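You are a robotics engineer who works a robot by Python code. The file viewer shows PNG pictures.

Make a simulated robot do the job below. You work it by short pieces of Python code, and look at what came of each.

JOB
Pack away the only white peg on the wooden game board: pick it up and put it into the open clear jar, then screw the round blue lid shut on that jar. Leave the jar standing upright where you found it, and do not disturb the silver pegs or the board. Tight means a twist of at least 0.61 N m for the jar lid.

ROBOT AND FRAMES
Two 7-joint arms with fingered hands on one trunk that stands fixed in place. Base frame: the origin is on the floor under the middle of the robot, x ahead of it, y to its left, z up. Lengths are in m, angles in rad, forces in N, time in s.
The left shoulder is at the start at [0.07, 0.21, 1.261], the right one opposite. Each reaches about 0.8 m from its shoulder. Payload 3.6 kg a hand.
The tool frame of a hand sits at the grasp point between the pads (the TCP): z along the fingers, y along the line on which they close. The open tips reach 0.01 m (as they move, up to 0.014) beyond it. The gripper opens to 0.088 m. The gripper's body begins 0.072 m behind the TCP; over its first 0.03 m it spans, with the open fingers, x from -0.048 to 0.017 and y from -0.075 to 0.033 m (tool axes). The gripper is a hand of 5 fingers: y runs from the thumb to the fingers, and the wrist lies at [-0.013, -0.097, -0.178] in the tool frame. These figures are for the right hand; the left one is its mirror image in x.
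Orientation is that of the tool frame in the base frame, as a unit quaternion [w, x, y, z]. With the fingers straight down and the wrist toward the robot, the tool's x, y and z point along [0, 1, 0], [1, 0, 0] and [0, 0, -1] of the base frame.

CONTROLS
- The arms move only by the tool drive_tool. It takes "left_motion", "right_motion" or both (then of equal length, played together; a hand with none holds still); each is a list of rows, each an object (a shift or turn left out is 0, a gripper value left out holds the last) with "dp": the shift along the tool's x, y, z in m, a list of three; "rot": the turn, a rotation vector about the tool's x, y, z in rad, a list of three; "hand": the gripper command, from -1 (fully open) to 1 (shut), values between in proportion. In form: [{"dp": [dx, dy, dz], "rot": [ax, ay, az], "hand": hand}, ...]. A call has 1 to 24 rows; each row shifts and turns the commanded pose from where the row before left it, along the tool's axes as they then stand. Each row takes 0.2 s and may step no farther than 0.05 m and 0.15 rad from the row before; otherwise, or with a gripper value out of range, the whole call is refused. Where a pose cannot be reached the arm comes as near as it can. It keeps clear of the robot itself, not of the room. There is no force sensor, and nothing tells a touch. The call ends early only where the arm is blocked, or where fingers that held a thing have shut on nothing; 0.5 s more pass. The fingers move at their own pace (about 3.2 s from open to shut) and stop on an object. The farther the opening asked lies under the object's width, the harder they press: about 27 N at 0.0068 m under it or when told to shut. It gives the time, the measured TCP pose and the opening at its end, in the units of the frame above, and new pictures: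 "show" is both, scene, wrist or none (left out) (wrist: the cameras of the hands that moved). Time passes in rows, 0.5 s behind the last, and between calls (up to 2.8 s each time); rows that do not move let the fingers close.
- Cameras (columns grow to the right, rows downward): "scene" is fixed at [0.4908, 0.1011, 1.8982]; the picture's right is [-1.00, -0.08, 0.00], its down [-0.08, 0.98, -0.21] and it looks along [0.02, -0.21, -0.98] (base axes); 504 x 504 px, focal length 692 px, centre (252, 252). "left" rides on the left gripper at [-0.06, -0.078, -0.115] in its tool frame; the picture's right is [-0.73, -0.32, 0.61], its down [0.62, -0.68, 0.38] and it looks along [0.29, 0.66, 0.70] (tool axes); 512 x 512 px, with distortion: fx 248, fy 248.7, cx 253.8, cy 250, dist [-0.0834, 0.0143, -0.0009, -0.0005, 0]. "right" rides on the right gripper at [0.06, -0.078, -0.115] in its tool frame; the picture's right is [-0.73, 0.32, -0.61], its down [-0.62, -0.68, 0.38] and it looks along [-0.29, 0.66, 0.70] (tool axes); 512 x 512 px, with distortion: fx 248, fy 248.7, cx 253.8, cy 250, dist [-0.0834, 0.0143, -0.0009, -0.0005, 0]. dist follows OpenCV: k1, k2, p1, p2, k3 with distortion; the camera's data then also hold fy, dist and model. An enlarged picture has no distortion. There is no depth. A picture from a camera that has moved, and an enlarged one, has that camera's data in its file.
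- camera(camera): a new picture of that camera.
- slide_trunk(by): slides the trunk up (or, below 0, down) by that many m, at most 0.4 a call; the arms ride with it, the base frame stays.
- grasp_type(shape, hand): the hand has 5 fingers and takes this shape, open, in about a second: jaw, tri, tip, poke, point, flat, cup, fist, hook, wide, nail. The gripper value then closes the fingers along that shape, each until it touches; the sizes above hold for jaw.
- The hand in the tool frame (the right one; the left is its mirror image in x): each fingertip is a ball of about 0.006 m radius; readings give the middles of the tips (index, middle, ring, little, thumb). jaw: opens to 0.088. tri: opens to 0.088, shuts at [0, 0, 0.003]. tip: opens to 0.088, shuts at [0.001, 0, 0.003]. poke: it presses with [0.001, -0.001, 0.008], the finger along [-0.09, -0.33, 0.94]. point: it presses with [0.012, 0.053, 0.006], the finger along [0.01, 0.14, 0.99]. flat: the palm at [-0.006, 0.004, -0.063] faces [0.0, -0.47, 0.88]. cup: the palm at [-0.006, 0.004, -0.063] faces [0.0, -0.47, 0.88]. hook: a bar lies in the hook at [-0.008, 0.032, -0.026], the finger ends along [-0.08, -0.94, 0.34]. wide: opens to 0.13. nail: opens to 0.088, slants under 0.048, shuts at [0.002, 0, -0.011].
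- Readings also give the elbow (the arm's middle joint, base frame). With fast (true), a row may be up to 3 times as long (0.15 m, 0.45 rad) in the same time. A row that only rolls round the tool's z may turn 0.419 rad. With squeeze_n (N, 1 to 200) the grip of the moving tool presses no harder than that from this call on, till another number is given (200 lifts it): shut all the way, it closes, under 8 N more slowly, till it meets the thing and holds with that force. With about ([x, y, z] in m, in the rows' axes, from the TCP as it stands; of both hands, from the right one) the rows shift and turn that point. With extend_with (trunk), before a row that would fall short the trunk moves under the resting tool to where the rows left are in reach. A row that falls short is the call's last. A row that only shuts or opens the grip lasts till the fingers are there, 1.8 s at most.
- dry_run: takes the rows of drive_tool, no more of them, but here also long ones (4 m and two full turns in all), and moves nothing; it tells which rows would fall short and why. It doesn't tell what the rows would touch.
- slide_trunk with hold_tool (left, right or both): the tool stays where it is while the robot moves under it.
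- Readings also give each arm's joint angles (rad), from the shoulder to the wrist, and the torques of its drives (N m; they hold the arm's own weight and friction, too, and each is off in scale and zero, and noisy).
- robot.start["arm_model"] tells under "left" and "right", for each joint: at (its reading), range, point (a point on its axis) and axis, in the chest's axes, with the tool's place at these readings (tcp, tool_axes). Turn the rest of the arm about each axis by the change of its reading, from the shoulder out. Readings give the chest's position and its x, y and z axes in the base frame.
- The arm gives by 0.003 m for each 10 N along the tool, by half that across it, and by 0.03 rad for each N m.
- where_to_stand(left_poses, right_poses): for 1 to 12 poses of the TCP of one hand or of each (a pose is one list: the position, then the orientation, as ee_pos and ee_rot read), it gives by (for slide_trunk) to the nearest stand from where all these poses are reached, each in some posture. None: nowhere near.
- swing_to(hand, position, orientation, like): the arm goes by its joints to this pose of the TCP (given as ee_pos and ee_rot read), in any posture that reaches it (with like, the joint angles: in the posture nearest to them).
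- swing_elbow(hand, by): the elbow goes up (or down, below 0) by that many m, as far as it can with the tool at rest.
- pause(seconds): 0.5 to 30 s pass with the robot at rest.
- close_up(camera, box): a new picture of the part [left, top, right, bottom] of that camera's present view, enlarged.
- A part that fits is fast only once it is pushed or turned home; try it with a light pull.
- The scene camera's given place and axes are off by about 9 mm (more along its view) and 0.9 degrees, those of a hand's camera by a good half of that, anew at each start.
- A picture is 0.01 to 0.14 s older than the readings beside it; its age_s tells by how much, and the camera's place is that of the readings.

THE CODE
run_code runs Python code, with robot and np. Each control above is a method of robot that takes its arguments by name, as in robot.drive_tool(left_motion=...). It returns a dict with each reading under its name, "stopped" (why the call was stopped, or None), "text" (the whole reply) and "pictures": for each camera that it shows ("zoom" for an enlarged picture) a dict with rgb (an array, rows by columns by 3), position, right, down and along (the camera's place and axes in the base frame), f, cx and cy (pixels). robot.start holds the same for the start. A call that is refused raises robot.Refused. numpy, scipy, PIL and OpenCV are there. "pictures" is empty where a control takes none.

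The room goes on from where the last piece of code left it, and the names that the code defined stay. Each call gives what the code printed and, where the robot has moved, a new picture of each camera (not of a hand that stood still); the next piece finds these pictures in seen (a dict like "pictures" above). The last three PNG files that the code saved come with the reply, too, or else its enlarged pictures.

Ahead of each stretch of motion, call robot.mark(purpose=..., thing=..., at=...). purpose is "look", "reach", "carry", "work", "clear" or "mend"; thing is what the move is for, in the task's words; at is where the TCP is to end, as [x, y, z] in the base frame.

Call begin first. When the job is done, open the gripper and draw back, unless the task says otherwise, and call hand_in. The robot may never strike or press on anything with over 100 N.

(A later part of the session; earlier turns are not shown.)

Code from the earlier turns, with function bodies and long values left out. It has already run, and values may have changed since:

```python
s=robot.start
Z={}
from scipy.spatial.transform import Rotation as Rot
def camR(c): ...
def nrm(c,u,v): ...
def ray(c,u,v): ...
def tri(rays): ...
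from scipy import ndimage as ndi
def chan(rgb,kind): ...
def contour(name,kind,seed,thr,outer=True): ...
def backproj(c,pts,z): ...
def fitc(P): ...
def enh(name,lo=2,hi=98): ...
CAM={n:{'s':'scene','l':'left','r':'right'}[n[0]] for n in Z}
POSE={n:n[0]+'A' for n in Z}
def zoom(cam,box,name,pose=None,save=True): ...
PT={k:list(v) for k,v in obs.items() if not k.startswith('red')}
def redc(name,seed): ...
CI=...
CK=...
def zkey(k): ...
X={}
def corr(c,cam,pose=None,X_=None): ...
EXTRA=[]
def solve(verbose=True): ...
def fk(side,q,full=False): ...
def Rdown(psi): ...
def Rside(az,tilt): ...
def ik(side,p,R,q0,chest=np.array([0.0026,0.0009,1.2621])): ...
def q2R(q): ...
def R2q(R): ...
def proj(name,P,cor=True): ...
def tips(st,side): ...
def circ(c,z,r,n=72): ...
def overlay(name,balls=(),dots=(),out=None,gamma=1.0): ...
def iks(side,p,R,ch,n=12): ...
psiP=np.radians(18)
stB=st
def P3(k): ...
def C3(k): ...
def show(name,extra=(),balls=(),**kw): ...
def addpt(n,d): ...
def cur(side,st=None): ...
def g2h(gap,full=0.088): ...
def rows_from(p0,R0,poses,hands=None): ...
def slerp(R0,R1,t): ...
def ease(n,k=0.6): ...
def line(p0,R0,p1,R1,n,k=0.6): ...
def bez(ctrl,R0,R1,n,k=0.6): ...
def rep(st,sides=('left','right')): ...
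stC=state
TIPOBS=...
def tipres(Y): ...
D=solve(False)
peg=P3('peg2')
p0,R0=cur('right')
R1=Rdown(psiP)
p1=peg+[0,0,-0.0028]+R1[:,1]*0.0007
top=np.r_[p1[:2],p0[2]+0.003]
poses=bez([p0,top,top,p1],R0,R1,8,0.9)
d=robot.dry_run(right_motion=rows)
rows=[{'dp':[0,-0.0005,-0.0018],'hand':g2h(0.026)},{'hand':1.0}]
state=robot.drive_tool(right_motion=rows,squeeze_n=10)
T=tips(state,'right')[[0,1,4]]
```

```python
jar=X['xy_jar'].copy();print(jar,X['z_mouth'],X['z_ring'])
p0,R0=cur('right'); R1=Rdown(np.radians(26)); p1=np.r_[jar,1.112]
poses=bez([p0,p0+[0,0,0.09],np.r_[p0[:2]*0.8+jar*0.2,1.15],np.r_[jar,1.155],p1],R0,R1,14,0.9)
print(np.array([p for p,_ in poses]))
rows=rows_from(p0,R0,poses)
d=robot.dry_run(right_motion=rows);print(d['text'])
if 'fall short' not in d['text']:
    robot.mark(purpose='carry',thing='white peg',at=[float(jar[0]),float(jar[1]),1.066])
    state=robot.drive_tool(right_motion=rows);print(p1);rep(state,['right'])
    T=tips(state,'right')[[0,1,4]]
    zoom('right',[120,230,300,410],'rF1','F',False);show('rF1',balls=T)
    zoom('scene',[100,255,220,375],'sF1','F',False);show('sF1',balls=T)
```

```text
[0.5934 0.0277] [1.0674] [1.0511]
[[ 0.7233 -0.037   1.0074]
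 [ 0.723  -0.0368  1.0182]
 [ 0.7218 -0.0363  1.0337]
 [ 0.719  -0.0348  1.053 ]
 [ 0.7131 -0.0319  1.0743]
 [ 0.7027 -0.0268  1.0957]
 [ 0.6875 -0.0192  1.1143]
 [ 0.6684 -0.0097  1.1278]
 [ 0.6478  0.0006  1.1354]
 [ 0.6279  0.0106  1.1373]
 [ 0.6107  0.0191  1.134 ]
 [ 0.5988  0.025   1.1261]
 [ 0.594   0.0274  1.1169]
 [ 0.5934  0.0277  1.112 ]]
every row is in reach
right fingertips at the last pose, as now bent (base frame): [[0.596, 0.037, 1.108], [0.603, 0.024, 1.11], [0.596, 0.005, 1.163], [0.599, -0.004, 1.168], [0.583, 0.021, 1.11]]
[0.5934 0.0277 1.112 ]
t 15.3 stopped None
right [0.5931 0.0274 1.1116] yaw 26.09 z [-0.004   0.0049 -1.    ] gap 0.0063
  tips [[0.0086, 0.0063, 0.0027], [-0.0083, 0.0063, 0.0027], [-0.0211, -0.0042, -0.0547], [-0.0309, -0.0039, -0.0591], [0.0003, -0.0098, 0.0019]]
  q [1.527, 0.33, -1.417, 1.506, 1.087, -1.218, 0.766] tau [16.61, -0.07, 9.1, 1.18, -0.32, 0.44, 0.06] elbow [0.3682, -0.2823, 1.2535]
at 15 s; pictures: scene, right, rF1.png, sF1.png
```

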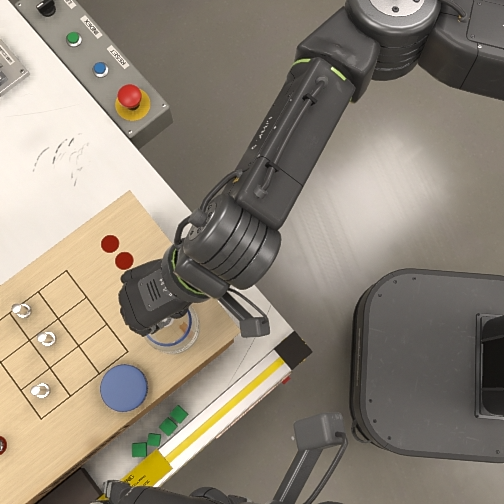

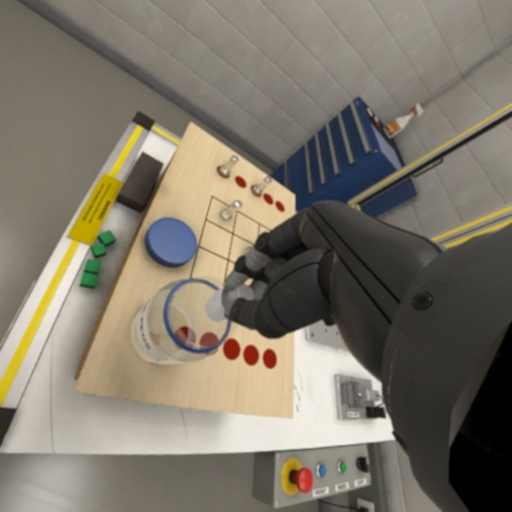

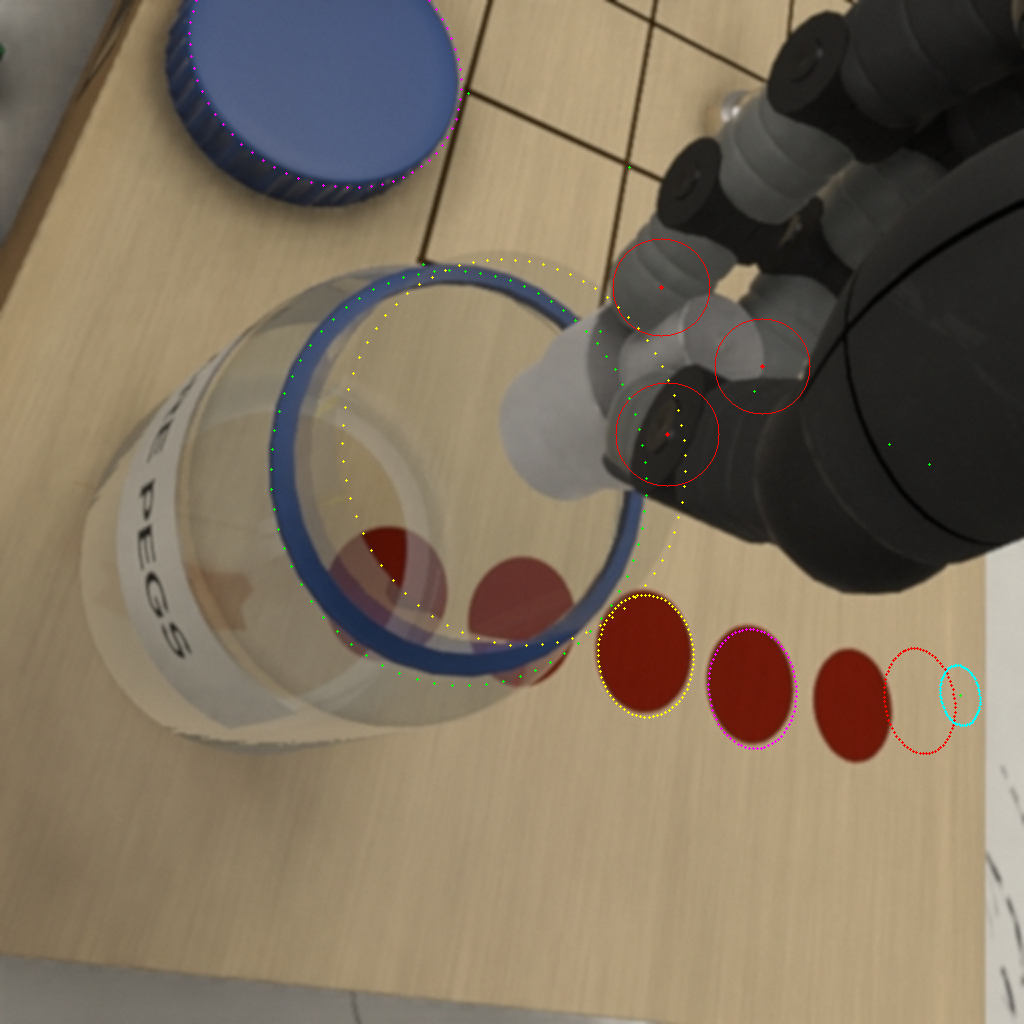

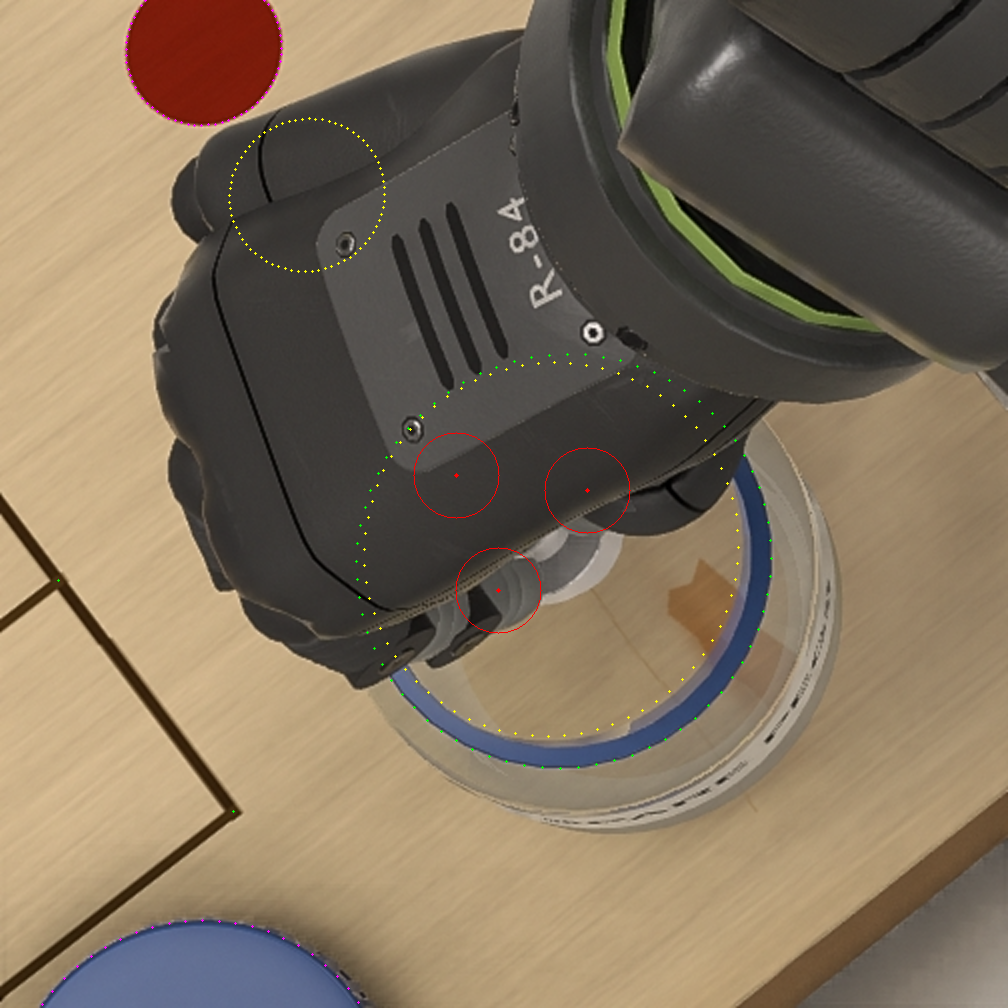

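```python
addpt('rF1',{'g00':(423,260),'g01':(468,91),'g11':(628,164)})
CI['ring'].append(('rF1',np.array([(271,470),(285,385),(325,318),(385,274),(450,264),(520,282),(640,520),(615,595),(555,652),(470,677),(390,663),(320,610),(282,540)])/2))
CI['mouth'].append(('rF1',np.array([(510,251),(570,264),(690,490),(662,570)])/2))
for k in ('red1','red2','red3'):
    sd=proj('rF1',np.r_[X['xy_'+k],X['z_board']])[0][0]
    CI[k].append(('rF1',contour('rF1','red',sd,-75)))
D=solve(False);print({k:np.round(v,2) for k,v in D.items() if 'F' in k[1]})
print({k:X[k] for k in ('xy_jar','z_mouth','z_ring','r_mouth','r_ring','z_board','xy_lid','z_lid')})
jar=X['xy_jar'].copy()
p0,R0=cur('right'); p1=np.r_[jar,max(1.072,X['z_mouth'][0]+0.005)]+R0[:,1]*0.001
rows=rows_from(p0,R0,line(p0,R0,p1,R1,5,0.9))+[{'hand':g2h(0.019)}]
state=robot.drive_tool(right_motion=rows);print(p1);rep(state,['right'])
T=tips(state,'right')[[0,1,4]]
zoom('right',[100,220,320,440],'rG1','G',False);show('rG1',balls=T)
zoom('left',[405,225,485,305],'lG1','G',False);show('lG1')
```

```text
cost 120.07888538480739
{('g00', 'rF1'): array([-0.48,  0.08]), ('g01', 'rF1'): array([-0.21, -0.6 ]), ('g11', 'rF1'): array([-0.07, -0.09]), ('ring', 'rF1'): np.float64(0.3), ('red2', 'rF1'): np.float64(0.34), ('red3', 'rF1'): np.float64(0.19), ('mouth', 'rF1'): np.float64(0.75), ('red1', 'rF1'): np.float64(0.31)}
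{'xy_jar': array([0.5933, 0.0277]), 'z_mouth': array([1.0678]), 'z_ring': array([1.0516]), 'r_mouth': array([0.0273]), 'r_ring': array([0.0304]), 'z_board': array([0.9688]), 'xy_lid': array([0.6495, 0.1121]), 'z_lid': array([0.9836])}
[0.5942 0.0282 1.0728]
t 17.9 stopped None
right [0.5943 0.027  1.0726] yaw 26.15 z [ 0.0068 -0.0042 -1.    ] gap 0.0208
  tips [[0.0074, 0.0152, 0.0029], [-0.0085, 0.0147, 0.0031], [-0.0213, -0.0066, -0.0485], [-0.0303, -0.0072, -0.0526], [-0.0009, -0.0168, 0.0015]]
  q [1.461, 0.332, -1.449, 1.513, 1.011, -1.169, 0.789] tau [16.93, 0.01, 8.46, 1.66, -0.36, 0.35, 0.09] elbow [0.3693, -0.2812, 1.2318]
at 18 s; pictures: scene, right, rG1.png, lG1.png
```

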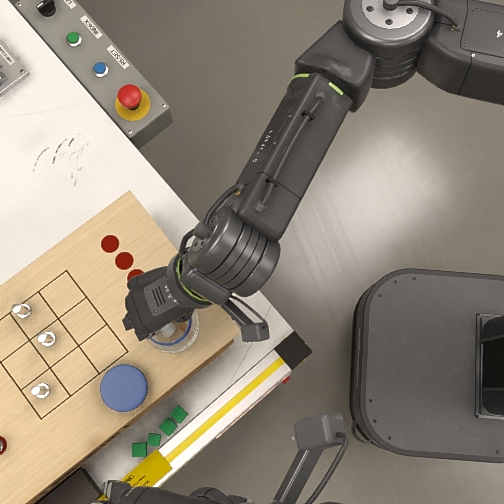

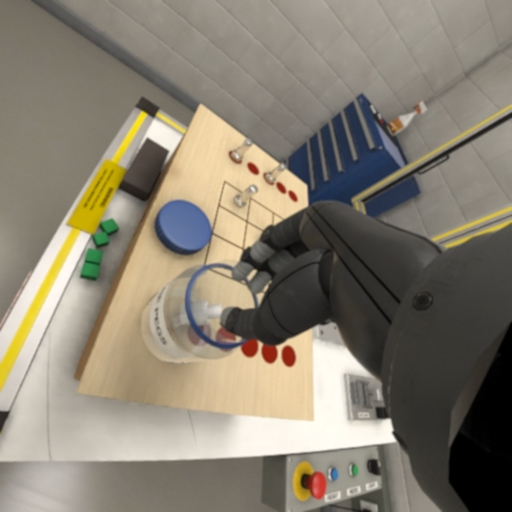

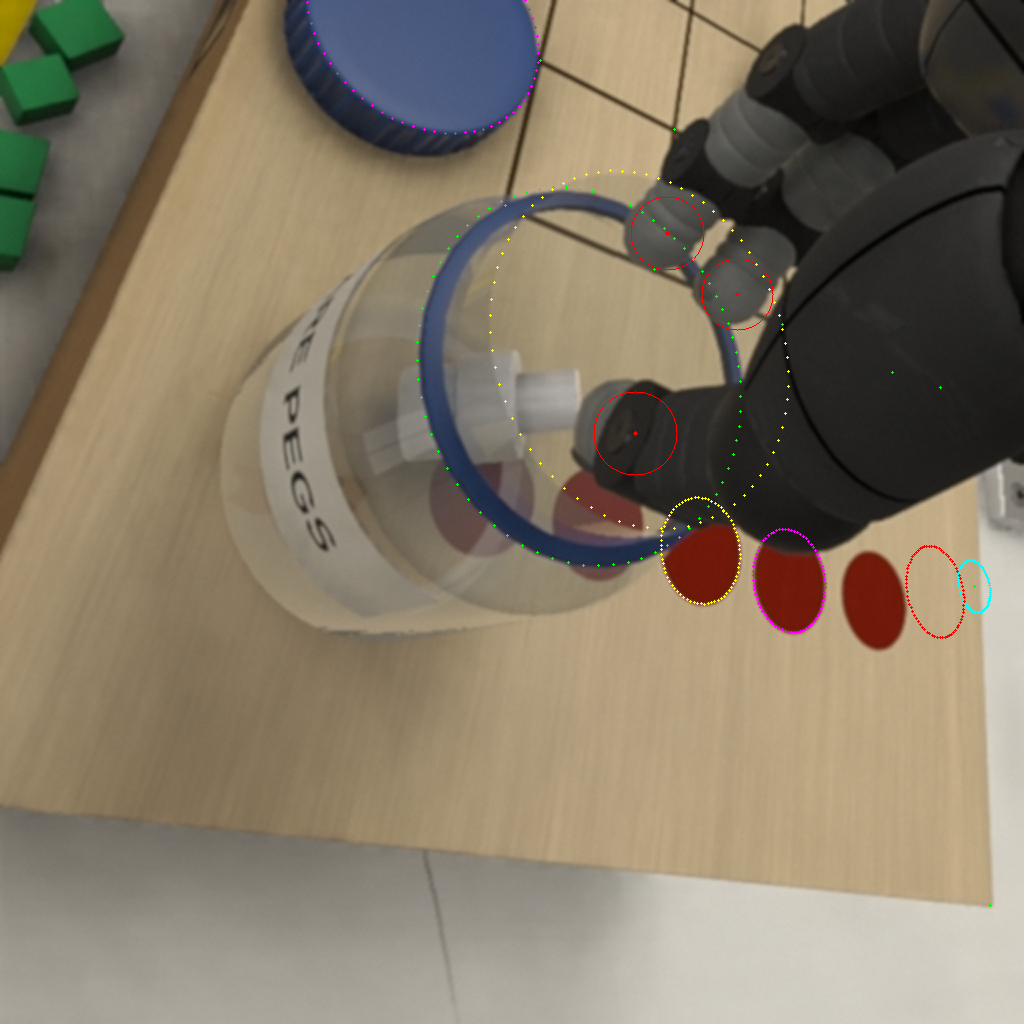

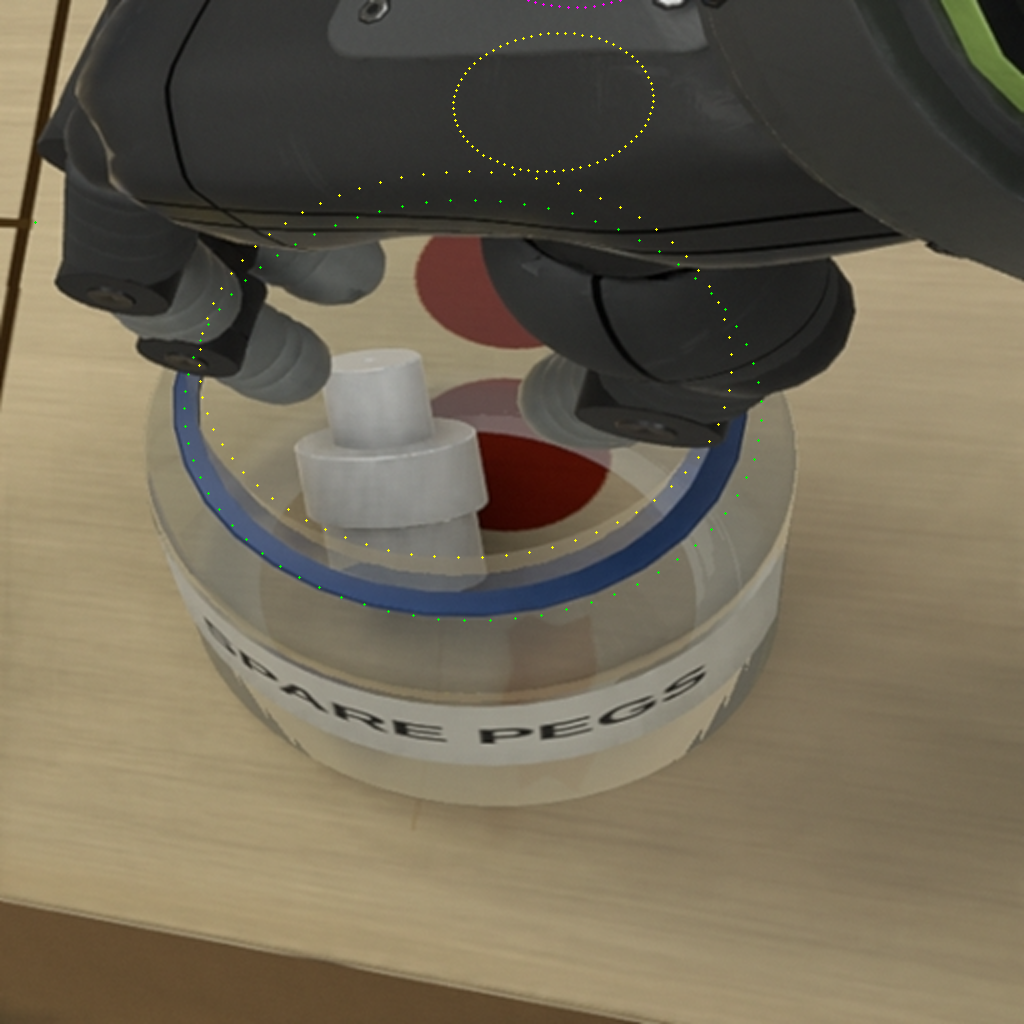

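```python
def tray(n,u,v,st,side):
    t,R=corr(Z[n],CAM[n],POSE[n]); d=R@nrm(Z[n],u/2,v/2); p,Rt=cur(side,st)
    return Rt.T@(t-p),Rt.T@d/np.linalg.norm(d)
for k,o in {'thumbIPpin':[('r4',255,742,s),('sB1',840,428,stB),('s3',848,655,s)],
 'thenar_end':[('r4',590,560,s),('sB1',680,375,stB),('s3',772,480,s)],
 'idxDIP':[('r4',487,128,s),('sB1',248,610,stB),('s3',183,645,s)],
 'idxPIP':[('r4',556,88,s),('sB1',262,571,stB),('s3',242,598,s)],
 'idxMCP':[('r4',760,100,s),('sB1',275,465,stB),('s3',355,455,s)]}.items():
    print(k,tri([tray(n,u,v,st_,'right') for n,u,v,st_ in o]))
Z['L']=s['pictures']['left'];CAM['L']='left';POSE['L']='lA'
Z['R']=s['pictures']['right'];CAM['R']='right';POSE['R']='rA'
def wray(n,u,v):
    t,R=corr(Z[n],CAM[n],POSE[n]); d=R@nrm(Z[n],u,v); return t,d/np.linalg.norm(d)
print('post',tri([wray('S',294,349),wray('L',506,366),wray('R',8,310)]))
print('estop',tri([wray('S',129,97),wray('R',227,300)]))
print('silver',[backproj(Z['sC2'],[(u/2,v/2)],0.965) for u,v in [(195,735),(222,497),(108,370)]])
azH=np.radians(55);RH=Rside(azH,np.radians(7));pH=np.r_[jar,1.023]
p0,R0=cur('right');pPre=pH-0.075*RH[:,2]
print(np.degrees(Rot.from_matrix(R0.T@RH).magnitude()))
up=p0+[0,0,0.02]
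path=bez([up,up+[0,0,0.035],up+[0,0,0.04]-0.11*RH[:,2],pH-0.12*RH[:,2],pPre],R0,RH,18,0.5)
poses=[(p0+[0,0,0.007],R0),(up,R0)]+path
q=np.array(state['right_joint angles'])
for p,R in poses:
    q,e=ik('right',p,R,q);print(p,np.round(q,2),round(e,4))
rows=rows_from(p0,R0,poses)
print(robot.dry_run(right_motion=rows+[{'dp':[0,0,0.075]}])['text'])
```

```text
thumbIPpin (array([ 0.0082, -0.0453, -0.0149]), array([0.0008, 0.0009, 0.0001]))
thenar_end (array([ 0.0032, -0.0291, -0.0487]), array([0.0006, 0.0018, 0.002 ]))
idxDIP (array([ 0.0129,  0.0439, -0.0108]), array([0.0004, 0.0008, 0.0005]))
idxPIP (array([ 0.0142,  0.0368, -0.0299]), array([0.0003, 0.0005, 0.0004]))
idxMCP (array([ 0.0062,  0.0253, -0.0568]), array([0.0015, 0.0023, 0.0012]))
post (array([0.4224, 0.0325, 0.7948]), array([0.0042, 0.003 , 0.0019]))
estop (array([ 0.7219, -0.3589,  0.8291]), array([0.0006, 0.0006]))
silver [array([[0.7676, 0.1127, 0.965 ]]), array([[0.7692, 0.0442, 0.965 ]]), array([[0.8079, 0.0098, 0.965 ]])]
99.87766960179182
[0.5943 0.027  1.0796] [ 1.47  0.33 -1.45  1.5   1.02 -1.17  0.77] 0.0
[0.5943 0.027  1.0926] [ 1.49  0.33 -1.43  1.5   1.05 -1.19  0.76] 0.0
[0.5937 0.0261 1.0982] [ 1.48  0.35 -1.42  1.52  1.04 -1.18  0.81] 0.0
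[0.5915 0.023  1.1043] [ 1.47  0.39 -1.39  1.57  1.02 -1.16  0.87] 0.0
[0.5877 0.0176 1.1097] [ 1.44  0.44 -1.37  1.63  1.   -1.14  0.95] 0.0
[0.5827 0.0104 1.1137] [ 1.41  0.49 -1.34  1.7   0.96 -1.11  1.04] 0.0
[0.5767 0.002  1.116 ] [ 1.37  0.55 -1.31  1.78  0.91 -1.08  1.14] 0.0
[ 0.5702 -0.0072  1.1164] [ 1.31  0.62 -1.27  1.86  0.85 -1.04  1.24] 0.0
[ 0.5635 -0.0167  1.1145] [ 1.24  0.68 -1.24  1.93  0.77 -1.    1.36] 0.0
[ 0.5568 -0.026   1.1103] [ 1.16  0.73 -1.2   2.    0.68 -0.95  1.48] 0.0
[ 0.5507 -0.0346  1.1038] [ 1.06  0.78 -1.15  2.05  0.56 -0.9   1.61] 0.0
[ 0.5455 -0.0418  1.0952] [ 0.94  0.8  -1.1   2.09  0.43 -0.86  1.75] 0.0
[ 0.5415 -0.0473  1.0851] [ 0.81  0.81 -1.03  2.12  0.29 -0.82  1.87] 0.0
[ 0.5389 -0.0506  1.074 ] [ 0.68  0.8  -0.97  2.12  0.15 -0.78  1.99] 0.0
[ 0.538  -0.0518  1.0629] [ 0.56  0.76 -0.9   2.11  0.01 -0.74  2.1 ] 0.0
[ 0.5386 -0.0507  1.0524] [ 0.45  0.7  -0.84  2.09 -0.12 -0.71  2.19] 0.0
[ 0.5407 -0.0476  1.0436] [ 0.36  0.63 -0.79  2.06 -0.23 -0.67  2.26] 0.0
[ 0.5438 -0.0429  1.0371] [ 0.3   0.55 -0.74  2.02 -0.32 -0.64  2.32] 0.0
[ 0.5474 -0.0378  1.0335] [ 0.26  0.48 -0.71  1.99 -0.4  -0.62  2.37] 0.0
[ 0.5506 -0.0332  1.0321] [ 0.23  0.42 -0.68  1.96 -0.46 -0.6   2.4 ] 0.0
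every row is in reach
right fingertips at the last pose, as now bent (base frame): [[0.607, 0.022, 1.03], [0.606, 0.021, 1.015], [0.559, -0.01, 1.009], [0.555, -0.014, 0.999], [0.581, 0.039, 1.024]]
at 18 s; pictures: scene
```

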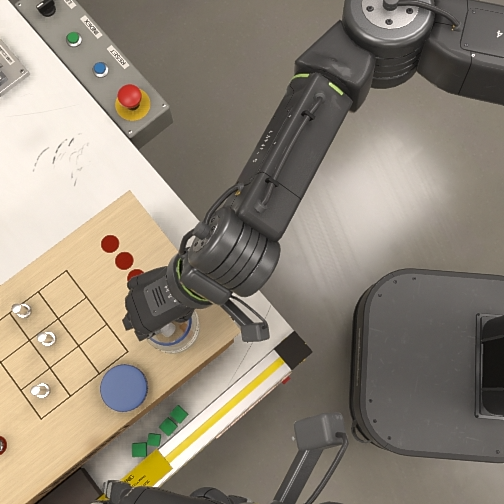

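```python
HP=np.array([[0.007,0.049,0.002],[-0.007,0.05,0.003],[0,-0.05,0.001],[0.002,-0.045,-0.015],[0.007,0.044,-0.011],[-0.007,0.055,-0.012],[-0.022,0.025,-0.025],[-0.04,0.02,-0.035],[-0.04,0,-0.09],[0.06,-0.078,-0.115]])
def clr(p,R,HP=HP):
    W=p+HP@R.T; dr=np.linalg.norm(W[:,:2]-jar,axis=1)-0.0365; dz=W[:,2]-1.068
    return np.min(np.where((dr>0)&(dz>0),np.hypot(dr,dz),np.maximum(dr,dz)))-0.007
pPre=pH-0.065*RH[:,2]
path=bez([up,up+[0,0,0.03],up+[0,0,0.035]-0.10*RH[:,2],pH-0.105*RH[:,2],pPre],R0,RH,16,0.5)
poses=[(p0+[0,0,0.007],R0),(up,R0)]+path
print(np.round([clr(p,R) for p,R in poses],3))
hs=[None,None]+list(np.linspace(g2h(0.021),-1,14)[1:])+[None]*3
rows=rows_from(p0,R0,poses,hs)
d=robot.dry_run(right_motion=rows);print(d['text'])
if 'fall short' not in d['text']:
    robot.mark(purpose='reach',thing='clear jar',at=pH.tolist())
    state=robot.drive_tool(right_motion=rows);print(pPre);rep(state,['right'])
    state=robot.grasp_type(shape='jaw',hand='right');rep(state,['right'])
    T=tips(state,'right')
    zoom('right',[70,160,330,420],'rH1','H',False);show('rH1',balls=T)
    zoom('scene',[120,230,260,370],'sH1','H',False);show('sH1',balls=T)
```

```text
[0.01  0.019 0.024 0.03  0.035 0.039 0.041 0.04  0.039 0.037 0.038 0.037 0.039 0.041 0.042 0.041 0.038 0.035]
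every row is in reach
right fingertips at the last pose, as now bent (base frame): [[0.57, -0.031, 1.038], [0.569, -0.032, 1.023], [0.522, -0.063, 1.016], [0.518, -0.067, 1.007], [0.544, -0.014, 1.031]]
[ 0.5563 -0.0251  1.0309]
t 22.0 stopped None
right [ 0.5552 -0.0261  1.0318] yaw -34.87 z [ 0.5675  0.8141 -0.1232] gap 0.0805
  tips [[0.0073, 0.049, 0.0019], [-0.0068, 0.0499, 0.0033], [-0.0211, -0.0058, -0.0472], [-0.0306, -0.0072, -0.052], [0.0, -0.0495, 0.0012]]
  q [0.288, 0.445, -0.75, 1.943, -0.503, -0.637, 2.492] tau [8.85, 1.64, 4.9, 6.72, -0.45, 0.34, 0.04] elbow [0.1699, -0.3264, 0.9946]
t 22.9 stopped None
right [ 0.5551 -0.0261  1.0317] yaw -34.87 z [ 0.5675  0.8141 -0.1232] gap 0.0806
  tips [[0.0052, 0.0492, 0.0017], [-0.0096, 0.0497, 0.0026], [-0.024, 0.0447, 0.0007], [-0.0374, 0.0402, -0.0124], [0.0, -0.0495, 0.0012]]
  q [0.286, 0.443, -0.75, 1.944, -0.504, -0.639, 2.491] tau [9.49, 2.23, 4.52, 6.89, -0.5, 0.37, -0.02] elbow [0.1699, -0.3264, 0.9946]
at 23 s; pictures: scene, right, rH1.png, sH1.png
```

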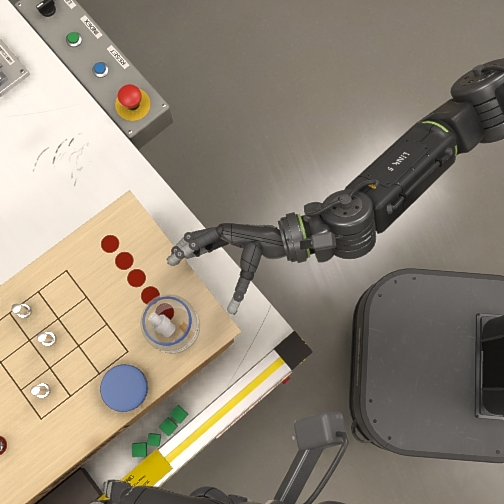

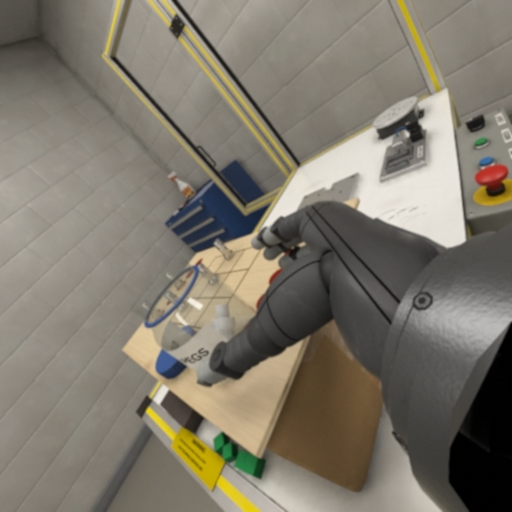

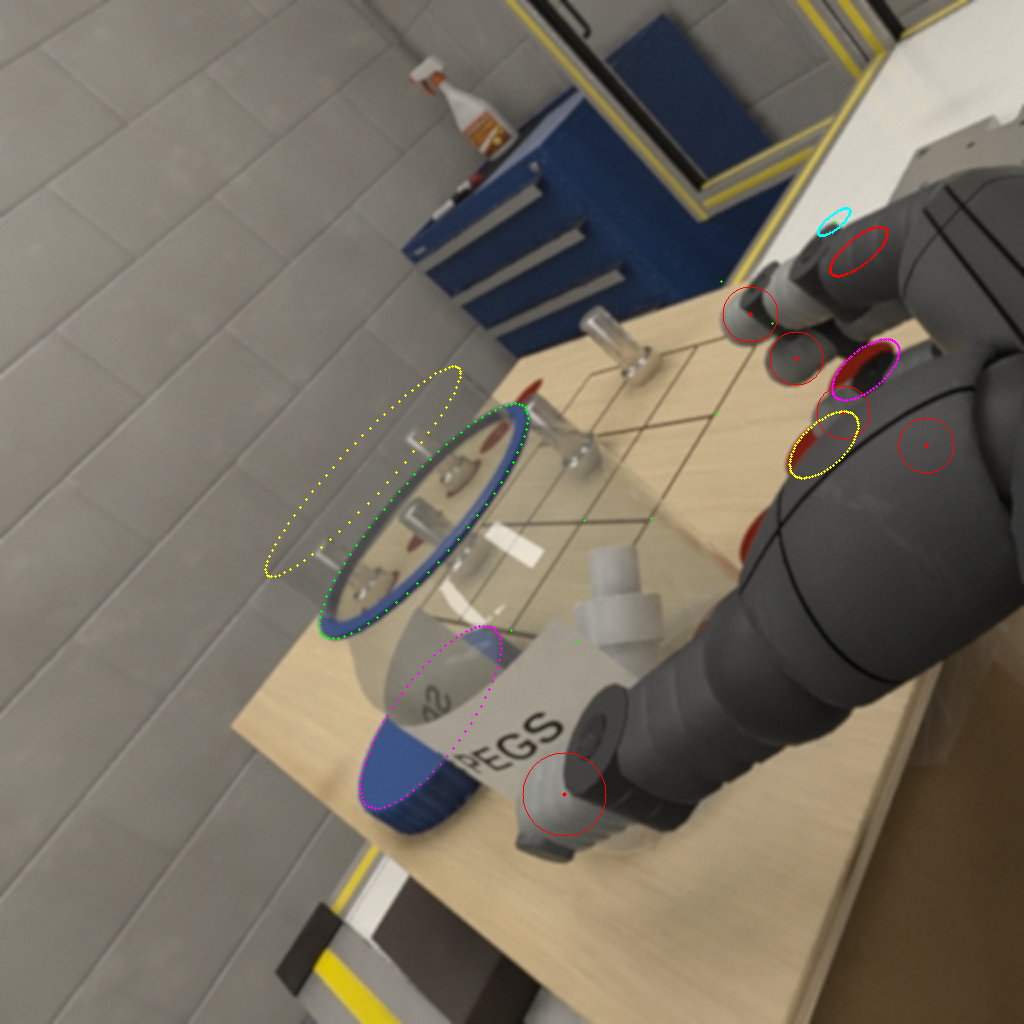

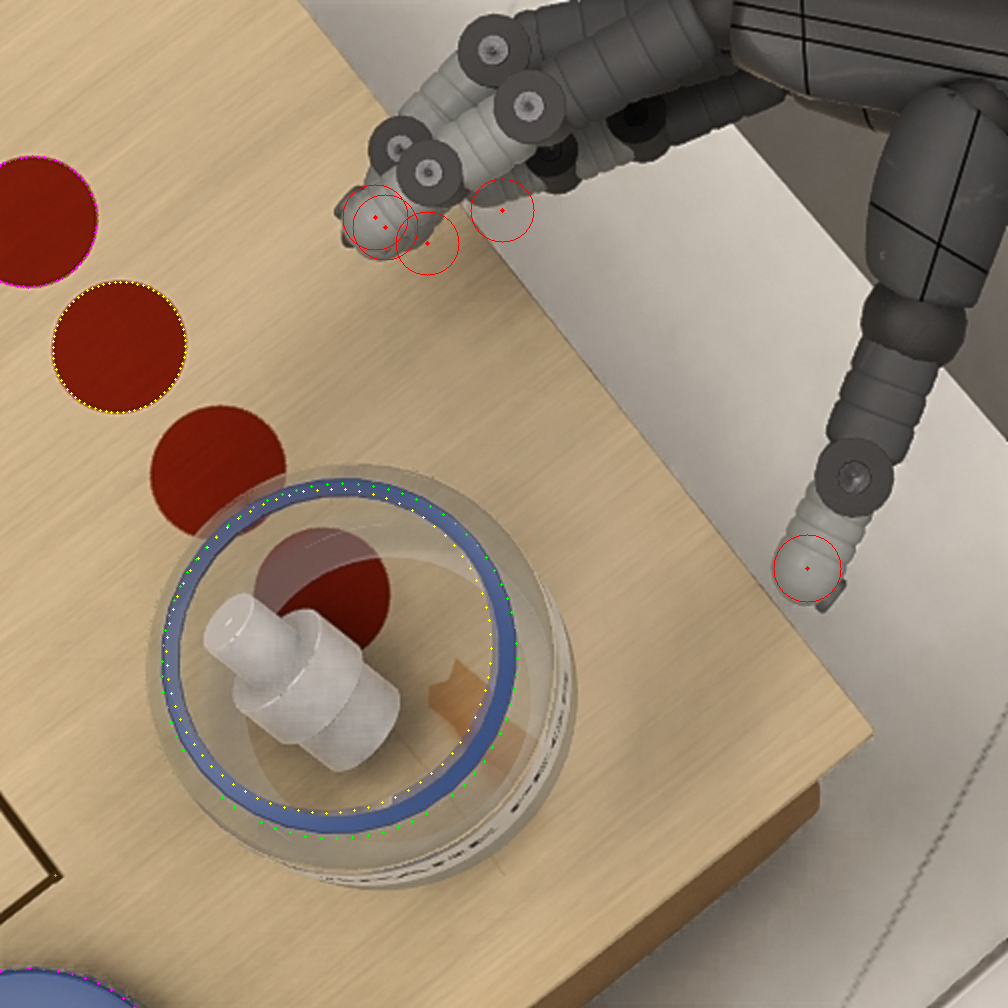

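```python
def bp(n,pts,z):
    out=[]
    for u,v in pts:
        o,d=wray(n,u,v); out.append(o+d*(z-o[2])/d[2])
    return np.array(out)
def bluecont(name,thr=10):
    im=ndi.gaussian_filter(chan(Z[name]['rgb'],'blue'),0.7)
    return im
def ringfit(name,z=None,c=None):
    z=z or X['z_ring'][0]; c=jar if c is None else c
    im=bluecont(name);pts=[]
    for a in np.linspace(0,2*np.pi,72,endpoint=False):
        rr=np.linspace(0.036,0.025,111);P=np.c_[c[0]+rr*np.cos(a),c[1]+rr*np.sin(a),np.full(len(rr),z)]
        uv=proj(name,P)[0]-0.5; val=ndi.map_coordinates(im,[uv[:,1],uv[:,0]],order=1)
        i=np.argmax(val>12)
        if i>0 and val[max(i-12,0)]<-8: pts.append(P[i])
    pts=np.array(pts);return fitc(pts),len(pts)
print(ringfit('s1'),ringfit('sH1'))
jar=ringfit('sH1')[0][:2]
p0,R0=cur('right');pH=np.r_[jar,1.0235]+0.001*RH[:,2]
rows=rows_from(p0,R0,line(p0,R0,pH,RH,7,0.8),[-1]*7)
state=robot.drive_tool(right_motion=rows,squeeze_n=200);print(pH);rep(state,['right'])
T=tips(state,'right')
zoom('scene',[120,260,240,380],'sI1','I',False);show('sI1',balls=T);print(ringfit('sI1'))
```

```text
(array([0.5932, 0.0277, 0.0303, 0.0001]), 72) (array([0.5934, 0.0269, 0.0303, 0.0001]), 72)
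[0.594  0.0277 1.0234]
t 27.3 stopped None
right [0.5932 0.0293 1.0238] yaw -34.87 z [ 0.5675  0.8141 -0.1232] gap 0.0805
  tips [[0.0052, 0.0492, 0.0017], [-0.0096, 0.0497, 0.0026], [-0.0229, 0.0492, -0.0003], [-0.0357, 0.0464, -0.0164], [0.0, -0.0495, 0.0012]]
  q [0.394, 0.251, -0.792, 1.717, -0.571, -0.614, 2.491] tau [10.85, -1.91, 3.87, 6.77, -0.5, 0.42, 0.05] elbow [0.205, -0.2646, 0.9909]
(array([0.5934, 0.0268, 0.0304, 0.0001]), 72)
at 27 s; pictures: scene, right, sI1.png
```

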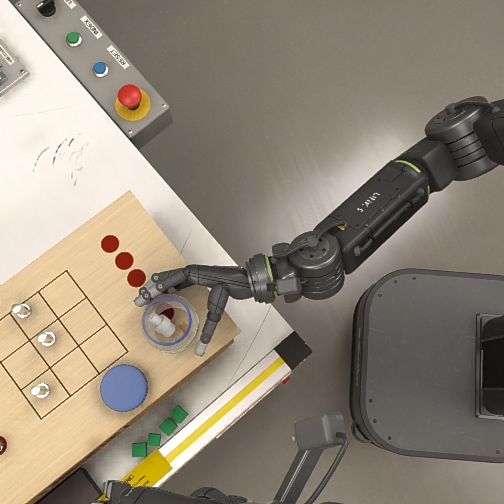

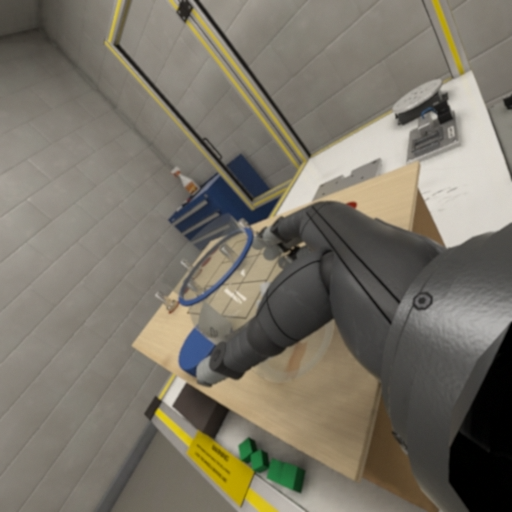

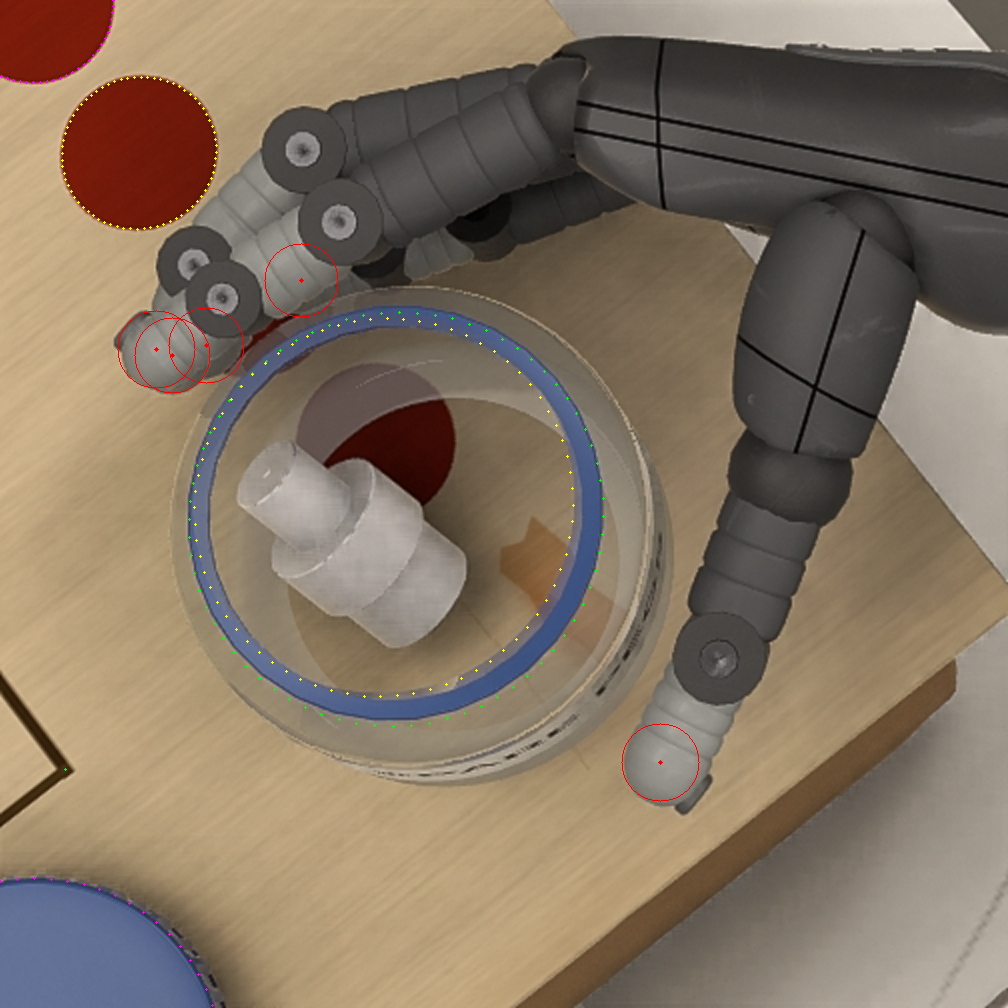

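```python
state=robot.drive_tool(right_motion=[{'dp':[0,0.0014,0],'hand':g2h(0.082)},{'hand':1.0}]);rep(state,['right'])
T=tips(state,'right')
zoom('scene',[120,260,240,380],'sJ1','J',False);show('sJ1',balls=T);print(ringfit('sJ1'))
zoom('right',[140,190,350,400],'rJ1','J',False);show('rJ1',balls=T,extra=[circ(jar,X['z_board'][0],0.034)])
zoom('left',[405,215,500,310],'lJ1','J',False);show('lJ1',extra=[circ(jar,X['z_board'][0],0.034)])
```

```text
t 31.2 stopped None
right [0.5948 0.0283 1.0232] yaw -35.05 z [ 0.5702  0.8124 -0.1219] gap 0.0649
  tips [[0.0049, 0.0376, 0.0031], [-0.0084, 0.0381, 0.0032], [-0.0233, 0.0375, -0.0007], [-0.0365, 0.0339, -0.0108], [0.0016, -0.0382, 0.0024]]
  q [0.4, 0.251, -0.791, 1.71, -0.565, -0.611, 2.491] tau [11.13, -0.79, 3.8, 7.03, -0.42, 0.42, 0.05] elbow [0.2075, -0.2692, 0.993]
(array([0.5949, 0.026 , 0.0304, 0.0001]), 69)
at 31 s; pictures: scene, right, sJ1.png, rJ1.png, lJ1.png
```

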